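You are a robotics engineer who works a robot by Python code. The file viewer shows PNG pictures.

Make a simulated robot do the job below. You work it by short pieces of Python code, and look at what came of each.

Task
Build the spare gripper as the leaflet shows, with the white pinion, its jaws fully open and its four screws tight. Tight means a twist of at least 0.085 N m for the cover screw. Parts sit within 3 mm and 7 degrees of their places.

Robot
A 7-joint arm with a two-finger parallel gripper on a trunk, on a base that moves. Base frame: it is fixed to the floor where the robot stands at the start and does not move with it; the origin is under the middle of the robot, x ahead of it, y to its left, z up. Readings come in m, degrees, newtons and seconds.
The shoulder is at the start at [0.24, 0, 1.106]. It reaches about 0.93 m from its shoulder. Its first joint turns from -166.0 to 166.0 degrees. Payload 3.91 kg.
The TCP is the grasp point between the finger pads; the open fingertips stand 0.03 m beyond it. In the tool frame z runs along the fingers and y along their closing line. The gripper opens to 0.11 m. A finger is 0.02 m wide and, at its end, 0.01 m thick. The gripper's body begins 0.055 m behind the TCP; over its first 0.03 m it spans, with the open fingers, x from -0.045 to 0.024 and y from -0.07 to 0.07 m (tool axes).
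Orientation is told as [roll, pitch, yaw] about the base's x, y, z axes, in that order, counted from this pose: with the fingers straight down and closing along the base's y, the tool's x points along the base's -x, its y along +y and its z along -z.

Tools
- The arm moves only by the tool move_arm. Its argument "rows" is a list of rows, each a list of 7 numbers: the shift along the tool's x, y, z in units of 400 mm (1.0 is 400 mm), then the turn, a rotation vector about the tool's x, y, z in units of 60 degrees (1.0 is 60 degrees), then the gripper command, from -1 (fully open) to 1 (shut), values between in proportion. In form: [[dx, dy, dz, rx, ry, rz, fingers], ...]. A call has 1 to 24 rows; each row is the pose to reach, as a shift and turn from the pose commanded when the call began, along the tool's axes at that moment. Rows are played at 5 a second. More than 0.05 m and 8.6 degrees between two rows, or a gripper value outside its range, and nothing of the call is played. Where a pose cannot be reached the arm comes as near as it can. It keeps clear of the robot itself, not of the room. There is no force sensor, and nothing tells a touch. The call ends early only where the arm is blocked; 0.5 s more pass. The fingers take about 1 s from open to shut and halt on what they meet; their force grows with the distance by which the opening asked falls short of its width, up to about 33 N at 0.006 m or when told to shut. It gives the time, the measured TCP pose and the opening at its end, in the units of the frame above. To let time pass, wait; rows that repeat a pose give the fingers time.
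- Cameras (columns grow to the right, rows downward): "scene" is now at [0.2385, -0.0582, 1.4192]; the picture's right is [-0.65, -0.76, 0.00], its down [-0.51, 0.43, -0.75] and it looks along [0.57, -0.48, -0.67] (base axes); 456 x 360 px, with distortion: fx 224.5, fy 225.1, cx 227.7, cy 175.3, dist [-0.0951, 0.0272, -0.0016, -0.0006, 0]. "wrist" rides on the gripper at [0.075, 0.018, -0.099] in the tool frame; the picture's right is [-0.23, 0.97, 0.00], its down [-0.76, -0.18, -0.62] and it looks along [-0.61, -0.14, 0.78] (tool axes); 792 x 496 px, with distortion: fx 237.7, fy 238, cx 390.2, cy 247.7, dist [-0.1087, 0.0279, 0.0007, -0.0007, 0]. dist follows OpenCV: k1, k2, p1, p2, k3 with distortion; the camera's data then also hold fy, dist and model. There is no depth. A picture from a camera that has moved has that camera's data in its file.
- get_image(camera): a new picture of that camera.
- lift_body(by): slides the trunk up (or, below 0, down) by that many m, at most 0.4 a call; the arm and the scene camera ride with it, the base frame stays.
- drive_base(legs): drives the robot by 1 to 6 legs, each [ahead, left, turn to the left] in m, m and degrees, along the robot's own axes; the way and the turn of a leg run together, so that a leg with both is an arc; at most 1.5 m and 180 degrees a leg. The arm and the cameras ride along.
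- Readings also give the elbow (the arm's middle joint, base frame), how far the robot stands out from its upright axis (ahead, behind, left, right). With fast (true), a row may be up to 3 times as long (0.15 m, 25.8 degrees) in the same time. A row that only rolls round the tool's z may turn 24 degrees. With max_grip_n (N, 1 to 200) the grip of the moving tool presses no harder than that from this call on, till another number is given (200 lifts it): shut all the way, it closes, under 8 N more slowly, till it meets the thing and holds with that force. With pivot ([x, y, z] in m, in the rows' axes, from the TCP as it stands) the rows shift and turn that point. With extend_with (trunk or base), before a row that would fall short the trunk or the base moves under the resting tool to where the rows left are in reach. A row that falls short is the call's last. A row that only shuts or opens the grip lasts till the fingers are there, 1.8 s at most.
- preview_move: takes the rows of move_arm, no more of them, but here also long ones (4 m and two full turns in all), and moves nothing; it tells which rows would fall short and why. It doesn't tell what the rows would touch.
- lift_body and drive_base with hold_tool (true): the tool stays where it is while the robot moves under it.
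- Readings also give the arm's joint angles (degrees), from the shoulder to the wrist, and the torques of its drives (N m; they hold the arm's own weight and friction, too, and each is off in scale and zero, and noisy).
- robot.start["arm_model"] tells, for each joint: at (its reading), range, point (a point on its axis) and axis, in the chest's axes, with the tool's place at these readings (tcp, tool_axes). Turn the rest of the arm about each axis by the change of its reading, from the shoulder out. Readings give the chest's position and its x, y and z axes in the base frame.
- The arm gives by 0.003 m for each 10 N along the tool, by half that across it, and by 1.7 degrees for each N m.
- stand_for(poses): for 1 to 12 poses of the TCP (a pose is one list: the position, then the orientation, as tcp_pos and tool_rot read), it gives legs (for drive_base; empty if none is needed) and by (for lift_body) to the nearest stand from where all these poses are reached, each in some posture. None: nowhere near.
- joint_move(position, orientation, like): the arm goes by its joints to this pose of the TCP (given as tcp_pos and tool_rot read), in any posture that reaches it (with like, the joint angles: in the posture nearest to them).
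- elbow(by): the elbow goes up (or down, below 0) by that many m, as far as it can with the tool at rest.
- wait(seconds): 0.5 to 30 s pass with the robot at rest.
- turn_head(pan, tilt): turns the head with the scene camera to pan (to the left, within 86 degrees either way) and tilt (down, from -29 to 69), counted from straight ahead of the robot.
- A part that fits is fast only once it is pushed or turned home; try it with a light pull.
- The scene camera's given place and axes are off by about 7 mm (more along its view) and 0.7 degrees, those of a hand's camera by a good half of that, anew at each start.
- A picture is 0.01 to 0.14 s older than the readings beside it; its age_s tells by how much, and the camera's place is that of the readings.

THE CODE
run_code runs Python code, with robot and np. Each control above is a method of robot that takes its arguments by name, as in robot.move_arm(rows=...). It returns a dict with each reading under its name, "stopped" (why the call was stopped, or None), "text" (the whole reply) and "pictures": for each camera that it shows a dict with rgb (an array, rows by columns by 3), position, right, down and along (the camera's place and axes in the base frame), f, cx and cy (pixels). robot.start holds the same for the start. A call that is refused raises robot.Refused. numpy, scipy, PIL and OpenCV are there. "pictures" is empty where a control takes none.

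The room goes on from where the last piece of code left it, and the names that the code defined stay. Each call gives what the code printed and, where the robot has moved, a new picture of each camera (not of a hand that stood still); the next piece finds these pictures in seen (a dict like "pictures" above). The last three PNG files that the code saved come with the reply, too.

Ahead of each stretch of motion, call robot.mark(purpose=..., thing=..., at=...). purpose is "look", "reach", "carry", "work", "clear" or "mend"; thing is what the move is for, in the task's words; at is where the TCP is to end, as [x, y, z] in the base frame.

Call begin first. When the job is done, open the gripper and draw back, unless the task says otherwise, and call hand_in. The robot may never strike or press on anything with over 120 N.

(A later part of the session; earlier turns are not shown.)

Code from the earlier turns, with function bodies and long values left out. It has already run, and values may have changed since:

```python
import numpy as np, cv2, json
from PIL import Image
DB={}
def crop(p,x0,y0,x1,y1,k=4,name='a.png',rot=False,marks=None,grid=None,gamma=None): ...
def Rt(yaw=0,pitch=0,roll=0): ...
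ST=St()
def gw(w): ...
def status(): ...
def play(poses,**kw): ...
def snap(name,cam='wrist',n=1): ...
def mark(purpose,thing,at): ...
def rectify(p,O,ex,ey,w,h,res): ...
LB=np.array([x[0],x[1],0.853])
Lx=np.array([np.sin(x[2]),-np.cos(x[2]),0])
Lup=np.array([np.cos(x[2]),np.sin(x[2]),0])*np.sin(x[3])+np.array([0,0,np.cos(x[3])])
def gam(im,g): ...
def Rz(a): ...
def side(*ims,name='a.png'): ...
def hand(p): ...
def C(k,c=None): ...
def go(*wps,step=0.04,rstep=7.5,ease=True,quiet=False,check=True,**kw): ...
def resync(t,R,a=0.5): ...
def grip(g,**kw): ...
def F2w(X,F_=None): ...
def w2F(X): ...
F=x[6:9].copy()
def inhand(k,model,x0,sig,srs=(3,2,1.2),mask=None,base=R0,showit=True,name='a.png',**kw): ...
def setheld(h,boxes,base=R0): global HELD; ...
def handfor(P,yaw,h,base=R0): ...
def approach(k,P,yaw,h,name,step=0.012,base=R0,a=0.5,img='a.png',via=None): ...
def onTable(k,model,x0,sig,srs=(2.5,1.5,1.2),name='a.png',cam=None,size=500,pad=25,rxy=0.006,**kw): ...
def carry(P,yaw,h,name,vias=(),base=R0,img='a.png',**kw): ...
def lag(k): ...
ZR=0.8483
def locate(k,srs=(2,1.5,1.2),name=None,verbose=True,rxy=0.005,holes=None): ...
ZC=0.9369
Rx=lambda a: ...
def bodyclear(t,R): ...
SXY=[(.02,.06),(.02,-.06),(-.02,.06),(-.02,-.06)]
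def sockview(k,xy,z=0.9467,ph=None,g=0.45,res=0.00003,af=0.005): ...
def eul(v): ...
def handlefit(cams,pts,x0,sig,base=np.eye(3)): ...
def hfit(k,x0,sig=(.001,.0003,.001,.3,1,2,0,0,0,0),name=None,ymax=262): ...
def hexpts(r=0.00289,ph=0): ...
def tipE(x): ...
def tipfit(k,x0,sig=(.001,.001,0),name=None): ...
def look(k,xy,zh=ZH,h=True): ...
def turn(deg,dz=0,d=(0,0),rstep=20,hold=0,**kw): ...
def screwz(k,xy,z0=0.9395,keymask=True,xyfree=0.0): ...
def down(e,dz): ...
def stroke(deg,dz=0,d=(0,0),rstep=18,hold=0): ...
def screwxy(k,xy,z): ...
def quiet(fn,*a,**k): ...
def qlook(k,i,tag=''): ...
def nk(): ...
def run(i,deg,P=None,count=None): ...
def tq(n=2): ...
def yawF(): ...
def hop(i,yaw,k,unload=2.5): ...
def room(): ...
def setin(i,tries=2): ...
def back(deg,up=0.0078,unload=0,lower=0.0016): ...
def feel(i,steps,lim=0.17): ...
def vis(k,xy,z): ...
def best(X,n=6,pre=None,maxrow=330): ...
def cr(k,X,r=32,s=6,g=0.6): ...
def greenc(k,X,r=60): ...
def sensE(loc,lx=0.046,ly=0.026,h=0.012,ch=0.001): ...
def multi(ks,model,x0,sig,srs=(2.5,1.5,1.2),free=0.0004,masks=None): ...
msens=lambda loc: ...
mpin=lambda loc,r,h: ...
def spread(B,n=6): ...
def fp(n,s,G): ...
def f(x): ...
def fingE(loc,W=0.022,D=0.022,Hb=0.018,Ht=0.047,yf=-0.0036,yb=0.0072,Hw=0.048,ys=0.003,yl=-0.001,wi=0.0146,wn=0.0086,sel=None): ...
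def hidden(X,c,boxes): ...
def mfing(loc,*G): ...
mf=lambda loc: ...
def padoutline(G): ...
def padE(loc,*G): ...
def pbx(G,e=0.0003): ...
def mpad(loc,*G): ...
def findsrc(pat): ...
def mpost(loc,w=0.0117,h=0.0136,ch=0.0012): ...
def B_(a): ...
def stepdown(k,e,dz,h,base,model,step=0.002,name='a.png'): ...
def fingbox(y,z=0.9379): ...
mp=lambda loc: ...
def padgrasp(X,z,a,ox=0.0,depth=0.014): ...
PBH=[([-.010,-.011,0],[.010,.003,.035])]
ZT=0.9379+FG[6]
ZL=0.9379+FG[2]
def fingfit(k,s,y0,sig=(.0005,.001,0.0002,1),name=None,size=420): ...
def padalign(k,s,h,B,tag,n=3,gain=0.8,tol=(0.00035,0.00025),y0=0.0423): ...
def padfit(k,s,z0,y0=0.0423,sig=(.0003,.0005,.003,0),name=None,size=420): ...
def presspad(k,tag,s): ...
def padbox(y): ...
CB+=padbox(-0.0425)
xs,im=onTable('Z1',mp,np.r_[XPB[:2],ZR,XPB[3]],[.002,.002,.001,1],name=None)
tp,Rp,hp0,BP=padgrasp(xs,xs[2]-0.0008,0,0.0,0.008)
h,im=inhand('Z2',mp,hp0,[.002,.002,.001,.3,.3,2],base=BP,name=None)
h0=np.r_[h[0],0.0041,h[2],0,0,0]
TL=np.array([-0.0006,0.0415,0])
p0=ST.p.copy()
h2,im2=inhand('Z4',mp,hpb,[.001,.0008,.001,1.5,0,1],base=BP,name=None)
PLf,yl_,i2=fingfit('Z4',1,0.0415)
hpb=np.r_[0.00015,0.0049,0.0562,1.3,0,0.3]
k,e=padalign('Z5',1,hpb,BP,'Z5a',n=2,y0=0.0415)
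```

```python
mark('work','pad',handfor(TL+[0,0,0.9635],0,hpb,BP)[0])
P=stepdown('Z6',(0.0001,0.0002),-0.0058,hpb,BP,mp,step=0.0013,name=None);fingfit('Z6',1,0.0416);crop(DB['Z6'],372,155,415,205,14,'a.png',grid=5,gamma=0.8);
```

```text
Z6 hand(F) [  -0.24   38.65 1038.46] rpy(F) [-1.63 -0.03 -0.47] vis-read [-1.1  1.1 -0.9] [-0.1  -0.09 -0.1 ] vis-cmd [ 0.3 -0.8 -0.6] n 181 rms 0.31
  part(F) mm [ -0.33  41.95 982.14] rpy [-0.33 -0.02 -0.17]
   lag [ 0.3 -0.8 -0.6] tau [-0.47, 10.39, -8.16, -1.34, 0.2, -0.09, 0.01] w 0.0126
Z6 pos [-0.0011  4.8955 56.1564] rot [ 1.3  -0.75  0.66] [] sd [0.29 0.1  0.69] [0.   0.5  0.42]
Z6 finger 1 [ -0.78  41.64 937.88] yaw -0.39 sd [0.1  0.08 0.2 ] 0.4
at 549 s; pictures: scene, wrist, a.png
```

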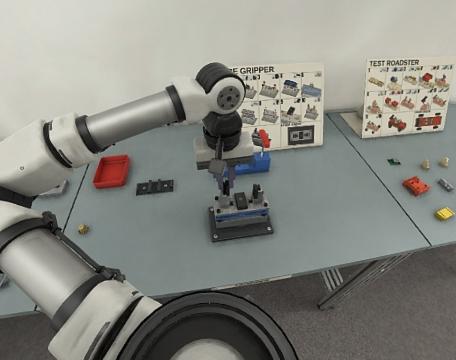

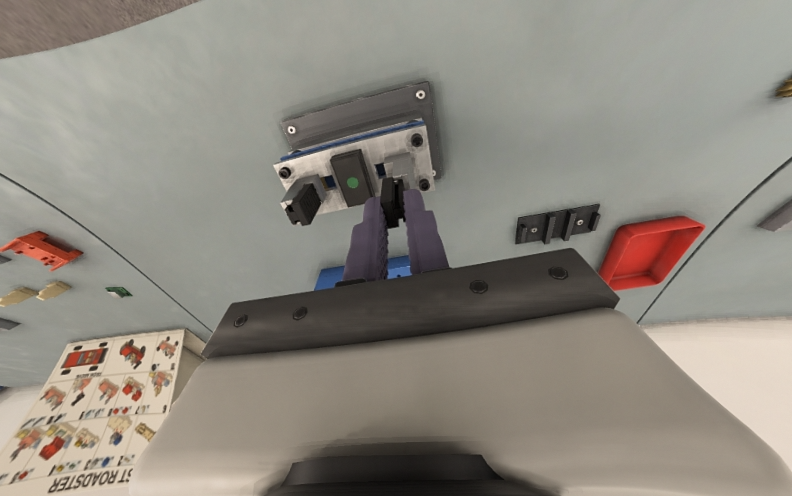

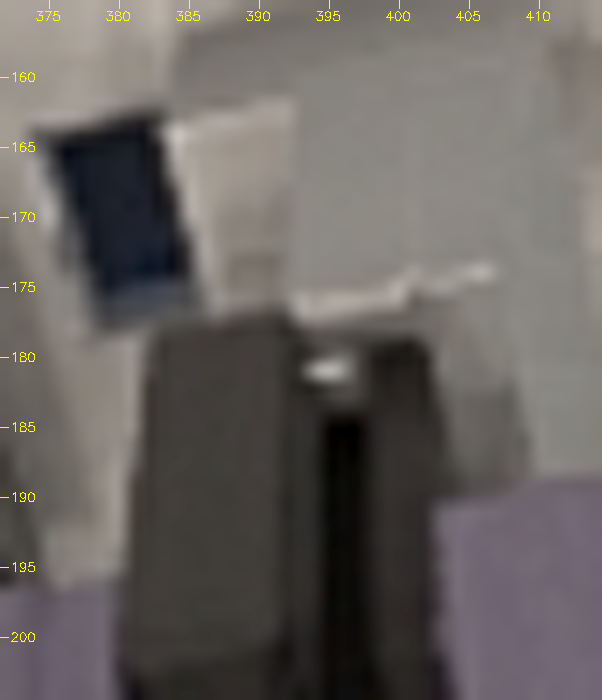

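```python
P=stepdown('Z7',(-0.0001,0.0004),-0.0193,hpb,BP,mp,step=0.003,name=None);fingfit('Z7',1,0.0418);padfit('Z7',-1,0.9562)
assert lag('Z7')[2]<1.5
p0=ST.p.copy();mark('clear','pad',p0+[0,0,0.008])
play([(p0,ST.R,gw(0.021))]*4);HELD=[];snap('Z8');locate('Z8')
side(crop(DB['Z8'],365,155,420,235,10,None,grid=5,gamma=0.7),padfit('Z8',1,0.957,y0=0.0419)[1])
```

```text
Z7 hand(F) [  -1.01   38.74 1019.62] rpy(F) [-1.67 -0.1  -0.42] vis-read [-1.1  0.  -1.3] [-0.06 -0.12 -0.13] vis-cmd [-0.4 -1.1 -0.2] n 173 rms 0.3
  part(F) mm [ -1.04  42.01 963.3 ] rpy [-0.37 -0.09 -0.12]
   lag [-0.4 -1.1 -0.2] tau [-0.59, 10.52, -8.01, -1.18, 0.14, 0.0, 0.0] w 0.0126
Z7 pos [ 0.173   4.7778 56.2   ] rot [1.3  0.95 0.55] [] sd [0.32 0.1  0.78] [0.   0.48 0.4 ]
Z7 finger 1 [ -0.81  41.78 937.88] yaw -0.88 sd [0.12 0.13 0.2 ] 0.63
Z7 pad -1 [ -0.78 -42.34 956.41] sd [0.18 0.22 0.33]
Z8 hand(F) [  -0.85   39.32 1019.63] rpy(F) [-1.72 -0.1  -0.46] vis-read [-1.1  0.1 -1.3] [-0.11 -0.12 -0.17] vis-cmd [-0.2 -0.5 -0.1] n 178 rms 0.33
Z8 pad 1 [ -0.55  42.4  955.63] sd [0.22 0.08 0.45]
at 552 s; pictures: scene, wrist, a.png
```

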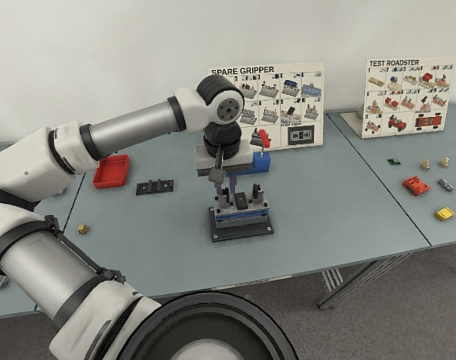

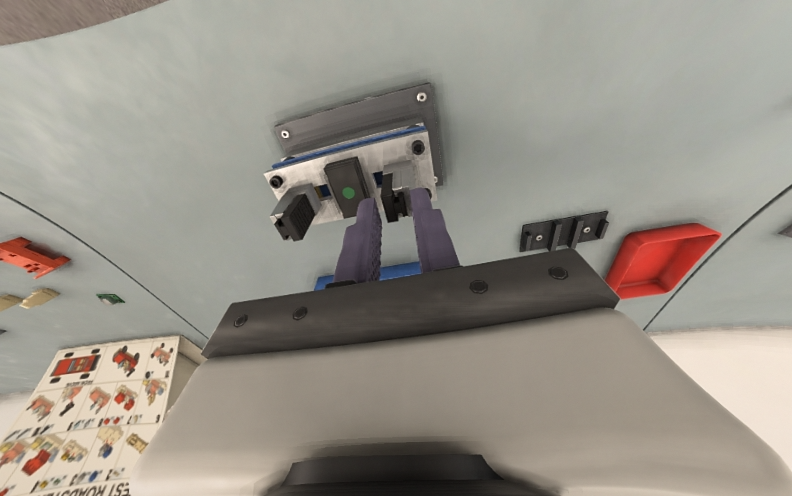

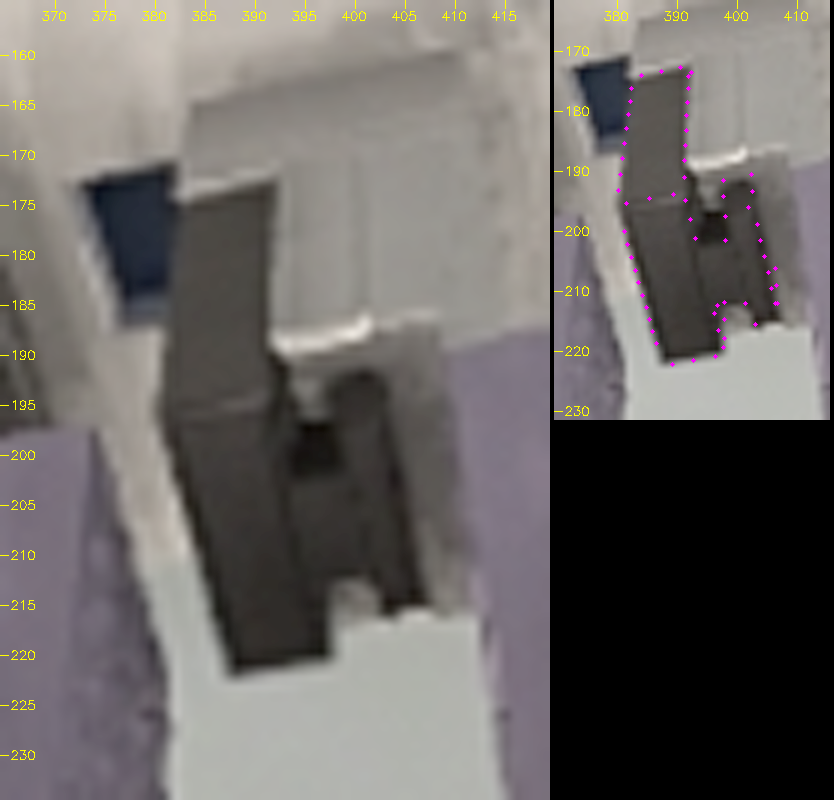

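```python
t,_=DB['Z8']['loc'];p0=ST.p.copy();mark('work','pad',[t[0],t[1],1.023]);Rl=Rt(F[2]);sh=Rz(F[2])@[0,-0.0009,0]
up=0.9975+0.03-t[2];dn=0.9930+0.03-0.0042-t[2]
play([(p0+[0,0,up*0.6],ST.R,ST.g),(p0+sh+[0,0,up],Rl,ST.g)]+[(p0+sh+[0,0,up],Rl,gw(0.004))]*4+[(p0+sh+[0,0,up+(dn-up)*f],Rl,gw(0.004)) for f in(0.25,0.5,0.75,1)])
snap('Z9');t,_=locate('Z9');print('fingertips z',(t[2]-0.03)*1e3,'lag',lag('Z9').round(1),ST.r['joint torques'],ST.r['grip_width'])
crop(DB['Z9'],365,155,420,235,10,'a.png',grid=5,gamma=0.7);
```

```text
Z9 hand(F) [  -1.43   36.97 1023.29] rpy(F) [-0.15 -0.41  0.09] vis-read [-0.9  0.5 -1.8] [-0.03 -0.12 -0.07] vis-cmd [-0.8 -2.   4.3] n 167 rms 0.28
fingertips z 993.2919242351419 lag [-0.8 -2.   4.3] [0.16, 9.07, -3.61, -0.36, 0.27, -0.19, -0.04] 0.0031
at 555 s; pictures: scene, wrist, a.png
```

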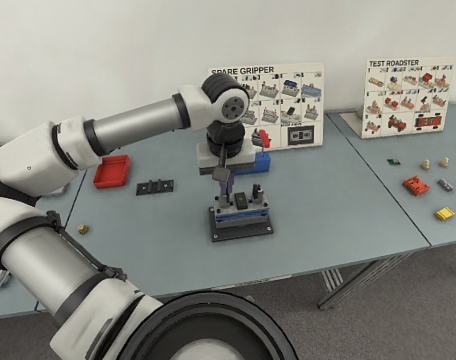

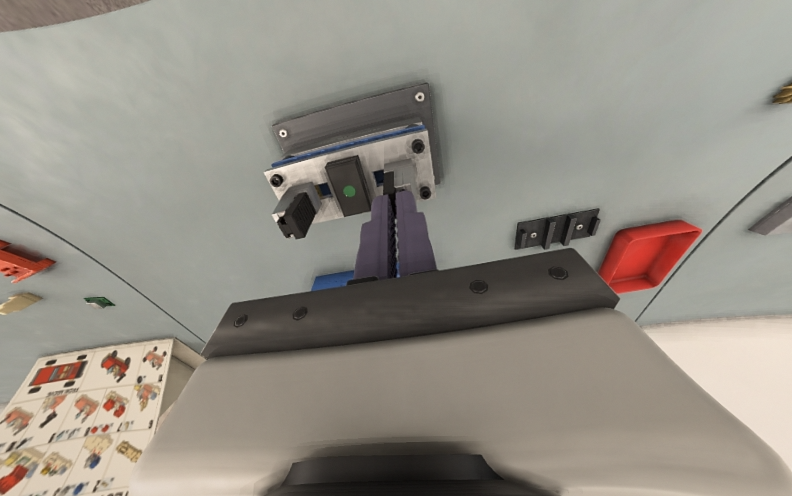

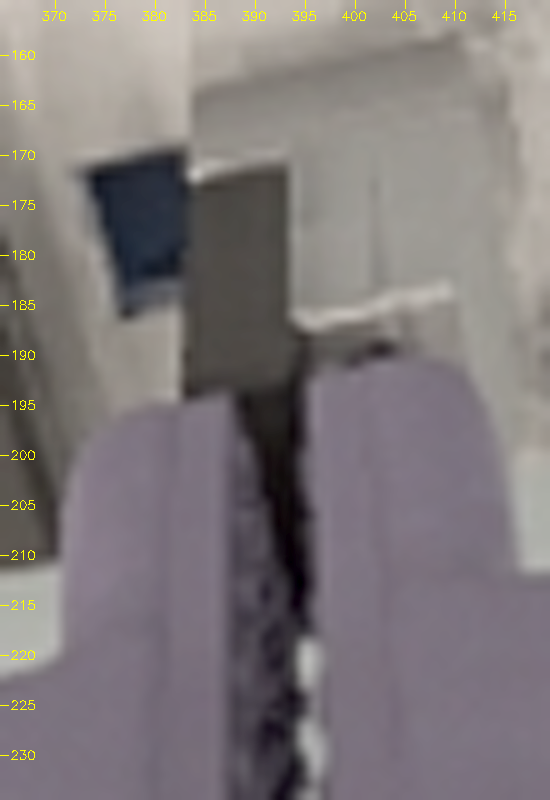

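```python
p0=ST.p.copy();tg=F2w([0,0.0,1.06]);mark('clear','spare gripper',tg)
play([(p0+[0,0,0.007],ST.R,ST.g),(p0+[0,0,0.018],ST.R,ST.g)]+[(p0+[0,0,0.018]+(tg-p0-[0,0,0.018])*np.array([f*f,f*f,f]),ST.R,gw(0.004+0.106*f)) for f in(0.25,0.5,0.75,1,1)])
CB+=padbox(0.042);snap('FIN');locate('FIN');status();ims=[]
for s in(1,-1):
    ims.append(fingfit('FIN',s,s*0.042,size=330)[2]);ims.append(padfit('FIN',s,0.9562,y0=0.042,size=330)[1])
side(*ims);print([tuple(map(float,screwz('FIN',s,0.9368))) for s in SXY])
xs,i1=onTable('FIN',msens,np.r_[F2w([0,0,ZC]),F[2]],[.001,.001,.0005,1],cam=DB['FIN']['cam'],rxy=0,name=None);print('sensor F',w2F(xs[:3])*1e3,xs[3]-F[2])
crop(DB['FIN'],290,70,490,220,7,'b.png',gamma=0.8);
```

```text
FIN hand(F) [  -0.68   -1.39 1060.32] rpy(F) [ 0.16 -0.25  0.14] vis-read [-0.4 -0.2 -0.9] [ 0.13 -0.03 -0.03] vis-cmd [-0.7 -1.4  0.3] n 174 rms 0.28
t 556.2 tcp [ 0.8279 -0.2731  1.0622] rpy [ 0.   -0.2   0.75] w 0.1102 err_mm [-0.8 -1.5  2.2] rot [ 0.   -0.2   0.18] stop None
   q [-51.3, 105.8, 71.2, 125.5, 66.4, 95.4, 101.3] tau [-0.11, 10.59, -8.54, -2.05, 0.07, -0.02, -0.01] elbow [0.724 0.067 1.217]
FIN finger 1 [ -0.56  42.13 937.85] yaw 1.16 sd [0.09 0.06 0.19] 0.29
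FIN pad 1 [ -0.67  42.24 956.26] sd [0.23 0.1  0.6 ]
FIN finger -1 [ -0.27 -42.23 937.85] yaw 178.94 sd [0.09 0.08 0.19] 0.36
FIN pad -1 [ -0.68 -42.57 956.34] sd [0.22 0.14 0.52]
[(935.83, 0.29), (939.24, 0.37), (936.84, 0.28), (936.42, 0.26)]
n 50 / 50 med|r| 0.18 rms 0.23
FIN pos [ 828.22 -271.57  937.84] yaw 0.56 dims [] sd [0.15 0.07 0.4 ] 0.29
sensor F [ -0.4719   0.0192 937.8368] -0.014036158687543043
at 556 s; pictures: scene, wrist, a.png, b.png
```

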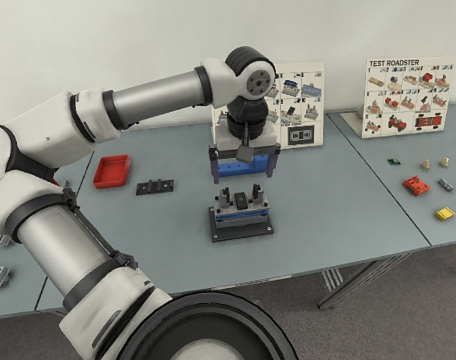

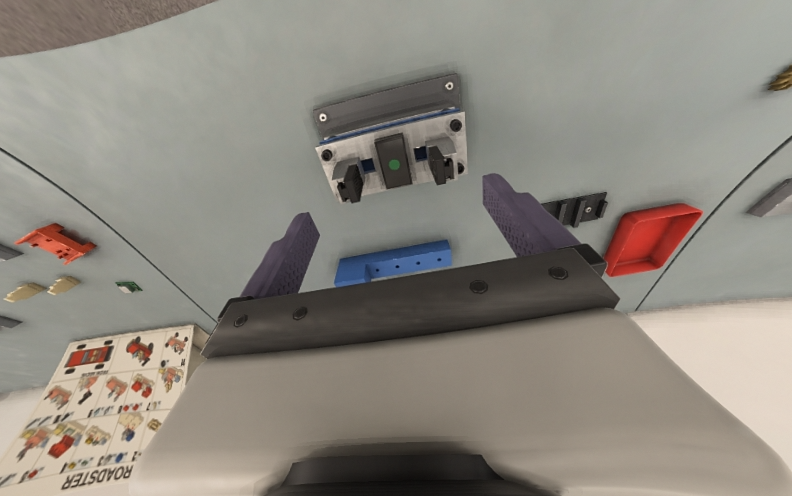

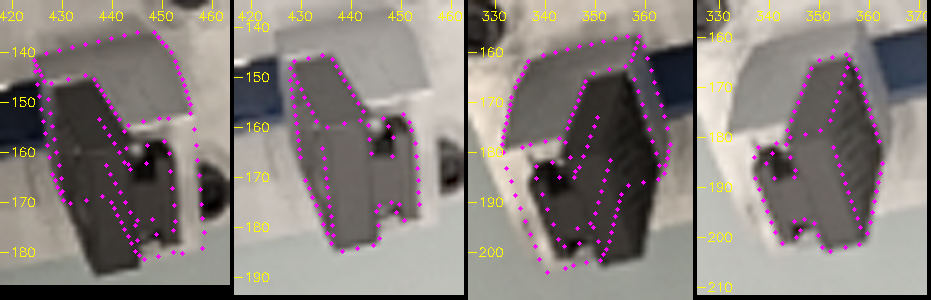

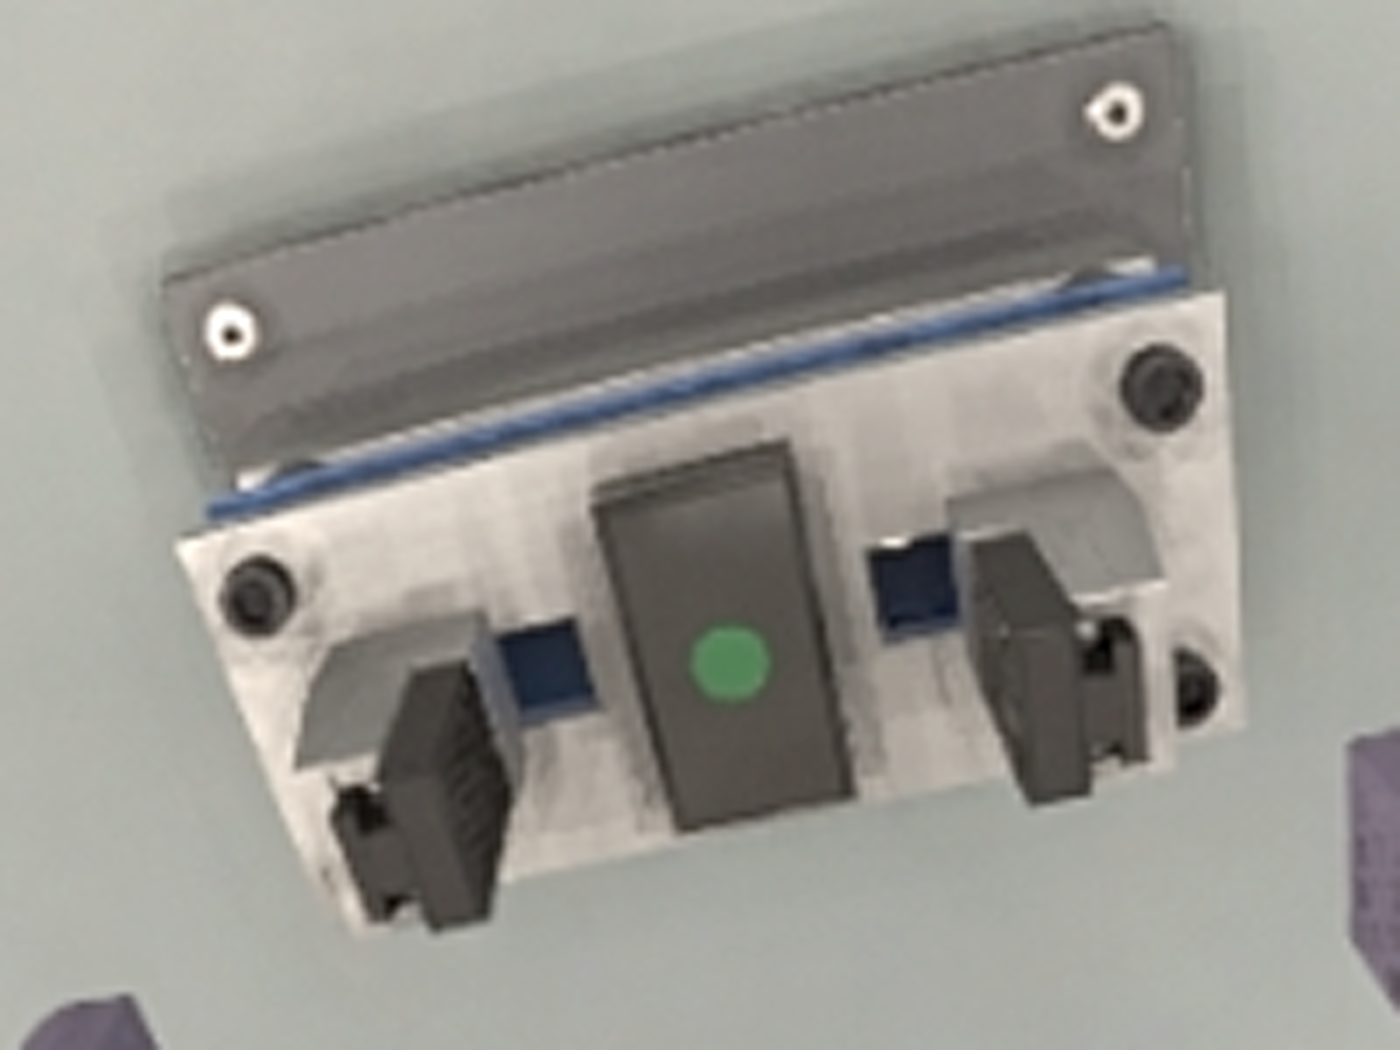

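```python
for k in['V9','V5','X8','X4','W10','Z1']:
    if 'loc' in DB[k]: print(k,[tuple(map(float,screwz(k,s,0.9368))) for s in SXY])
tg=np.array([0.79,-0.16,1.17]);mark('clear','spare gripper',tg)
go((ST.p+[-0.005,0.012,0.05],),(tg,));snap('END');snap('ENDs','scene')
Image.fromarray(gam(DB['ENDs']['rgb'],0.8)).resize((1368,1080),Image.BICUBIC).save('a.png')
Image.fromarray(gam(DB['END']['rgb'],0.8)).resize((1584,992),Image.BICUBIC).save('b.png')
print([k for k in DB if DB[k]['rgb'].shape[1]==456])
```

```text
V9 [(936.12, 0.19), (936.33, 0.18), (936.4, 0.18), (936.19, 0.17)]
V5 [(936.35, 0.13), (936.59, 0.15), (936.35, 0.14), (936.18, 0.13)]
X8 [(937.28, 0.2), (935.29, 0.28), (936.82, 0.23), (935.46, 0.26)]
X4 [(937.31, 0.19), (935.62, 0.23), (936.8, 3.0), (935.96, 0.24)]
W10 [(936.14, 0.33), (935.7, 0.21), (936.03, 0.25), (936.87, 0.19)]
t 557.9 tcp [ 0.7896 -0.161   1.1719] rpy [-0.3   0.    0.65] w 0.1102 err_mm [-0.4 -1.   1.9] rot [-0.3  -0.    0.08] stop None
   q [-71.1, 108.7, 53.1, 122.7, 52.5, 107.6, 115.4] tau [0.28, 10.1, -6.55, -2.84, 0.19, 0.08, -0.05] elbow [0.615 0.128 1.248]
['S0', 'S3', 'S4', 'S_now', 'R4s', 'ENDs']
at 558 s; pictures: scene, wrist, a.png, b.png
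```

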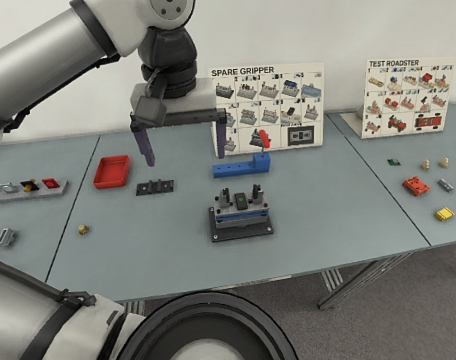

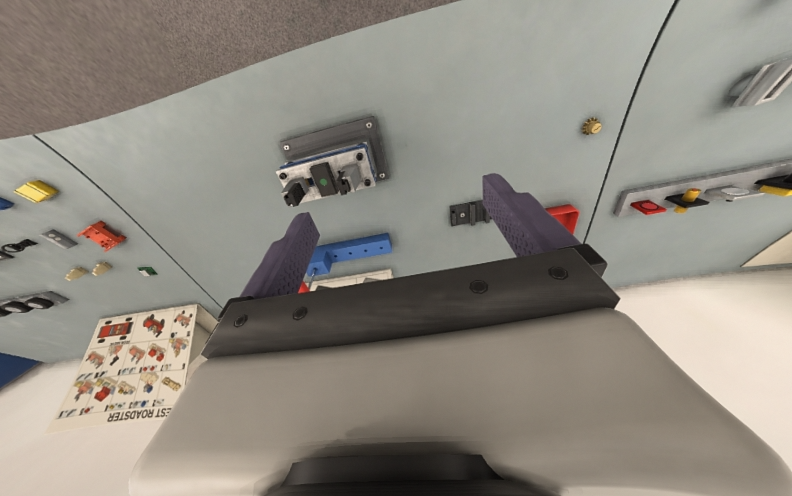

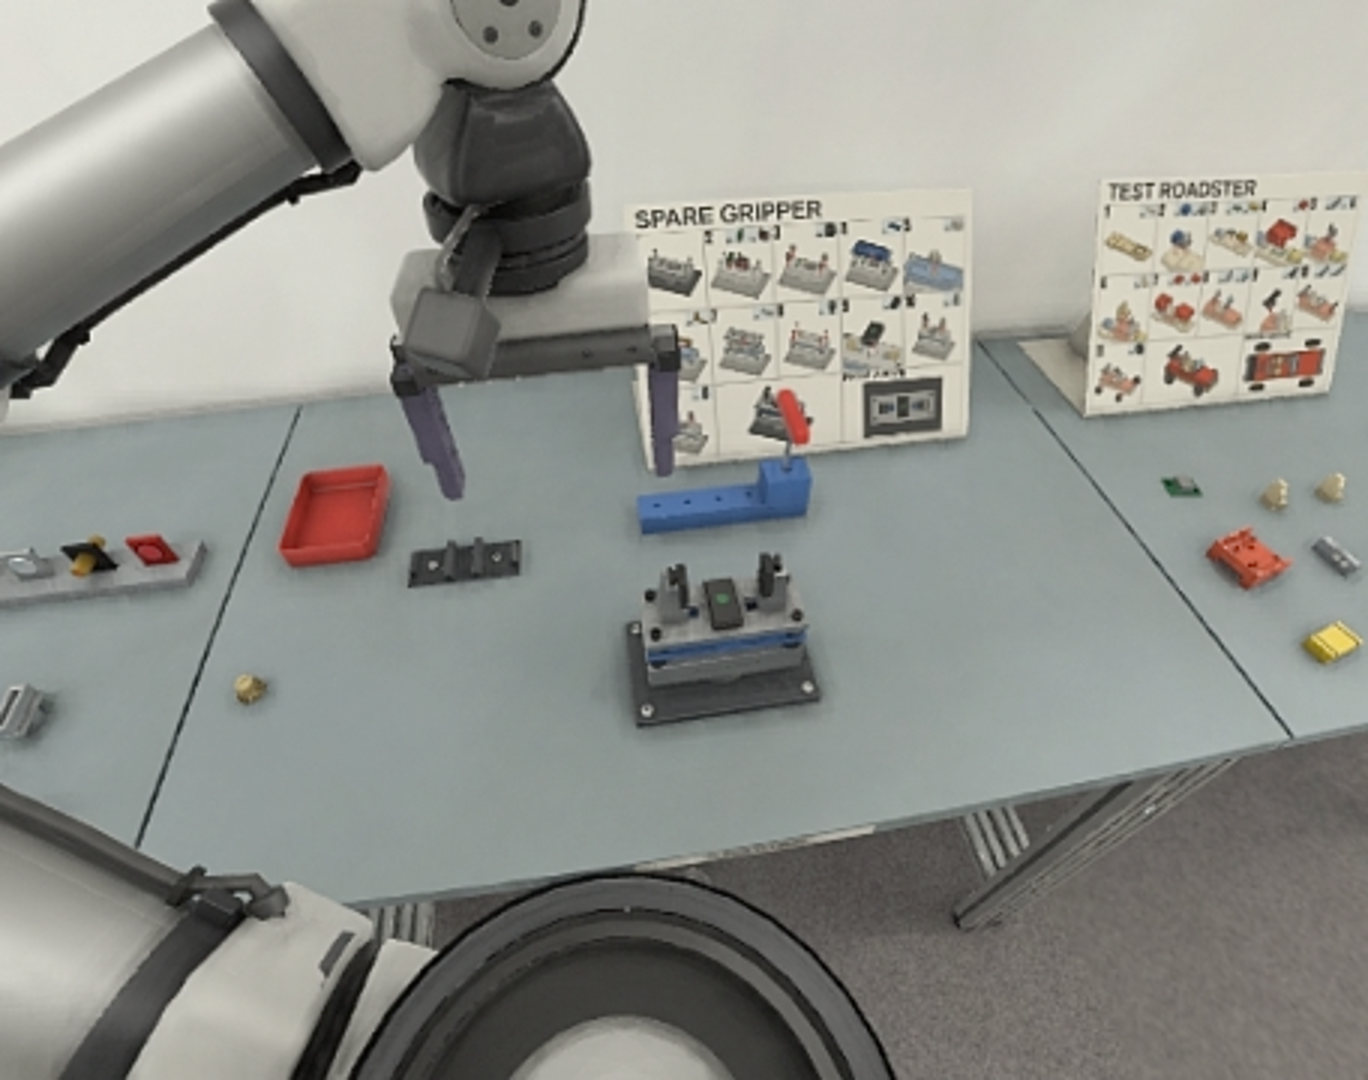

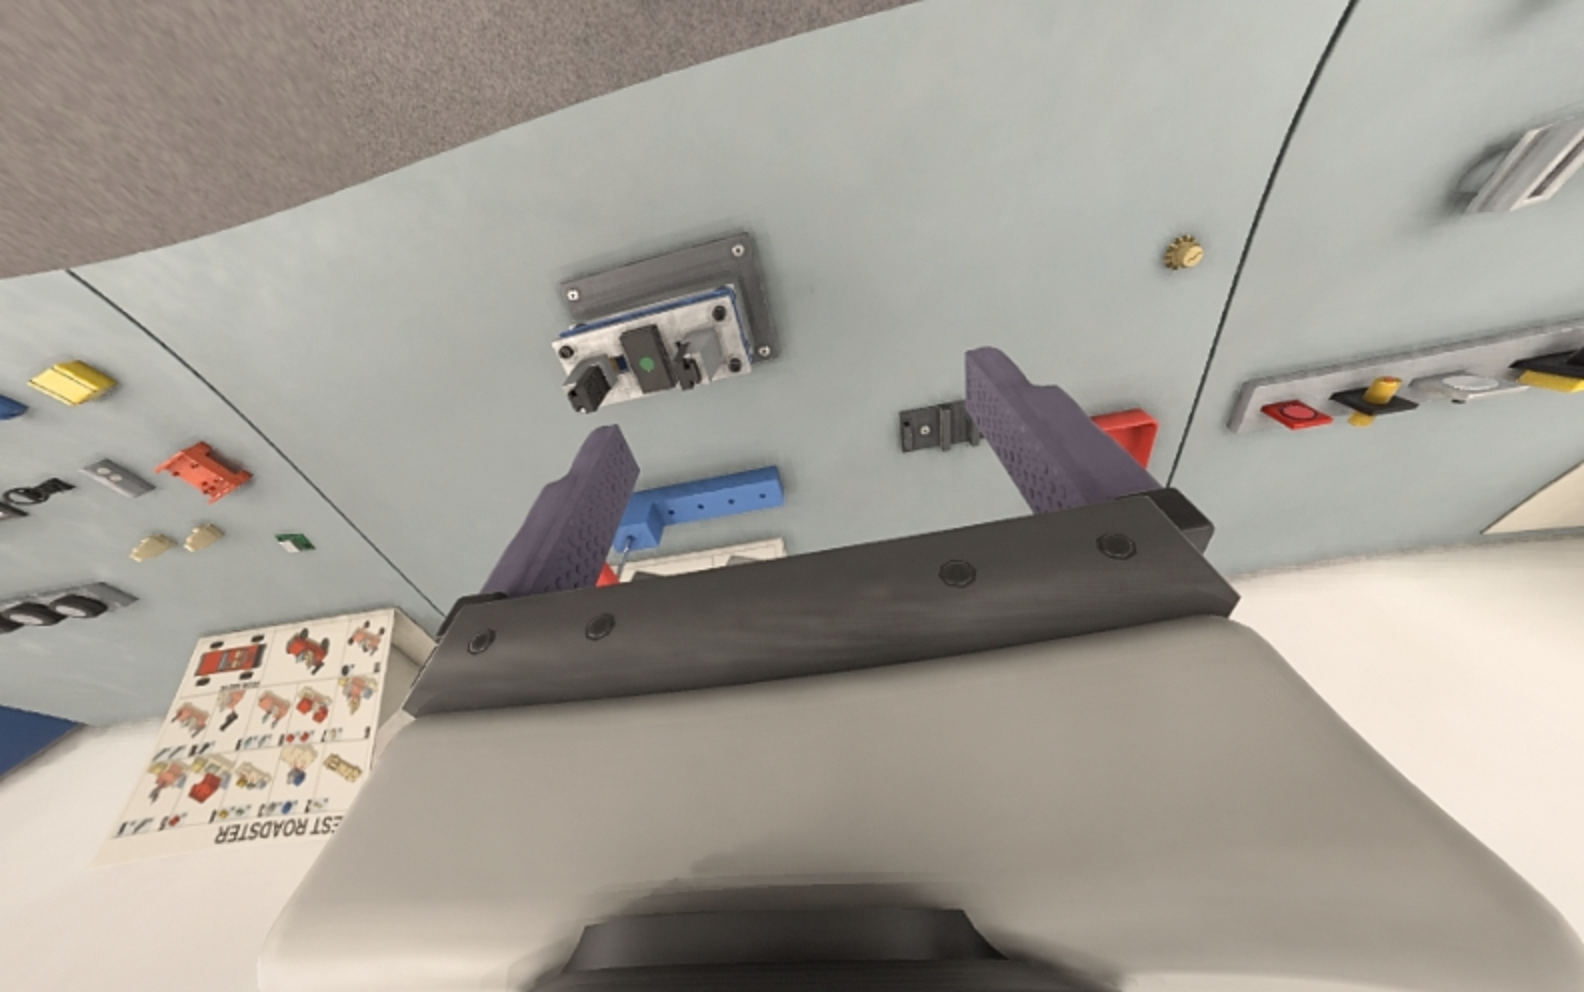

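```python
ims=[]
for k in['R12','T80','R9','X4','Y2']:
    c=DB[k].get('cam') or C(k)
    ims.append(gam(rectify(c,LB+Lup*(0.264-0.0857*2)+Lx*(0.009+0.0791*1.3),Lx,-Lup,0.0791*1.4,0.0857,0.0002),0.9))
side(ims[0],ims[2],ims[4],name='a.png');crop(DB['ENDs'],200,175,285,250,12,'b.png',gamma=0.8);
```

```text
at 558 s; pictures: a.png, b.png
```

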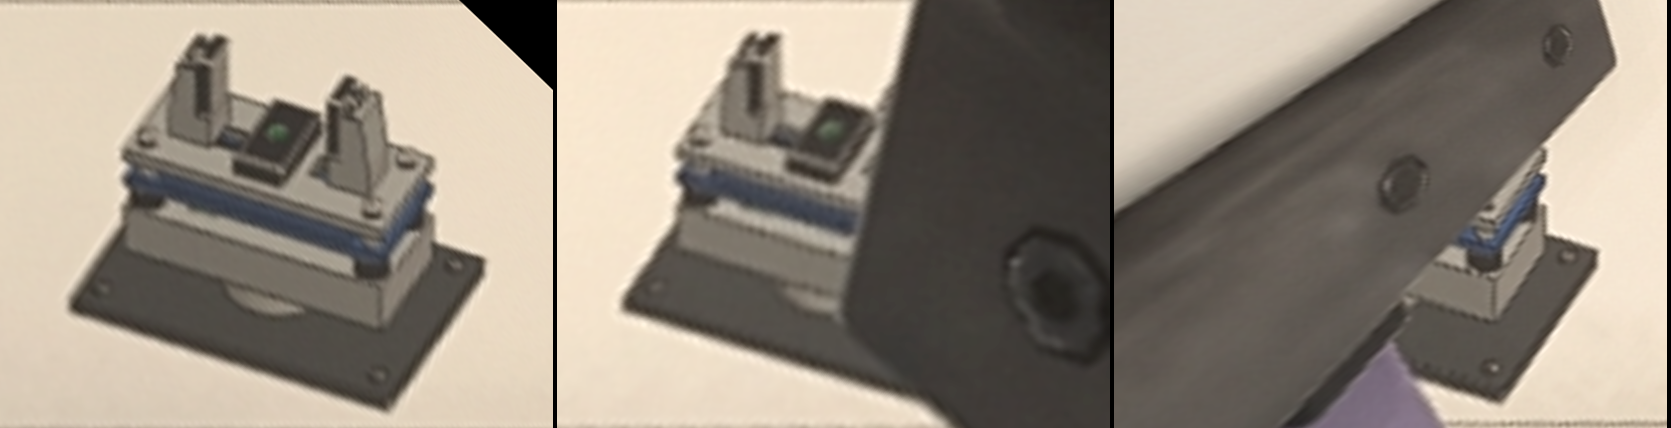

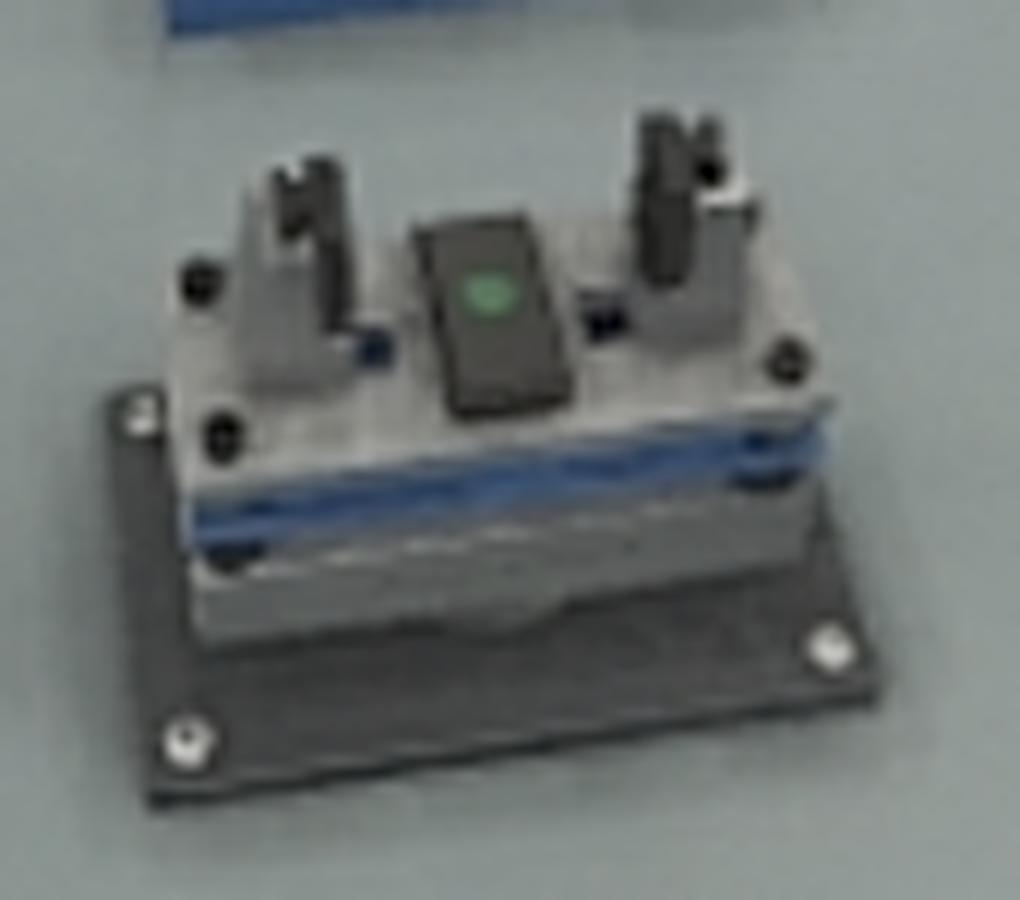

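Request:
hand_in()

```text
Handed in.
```

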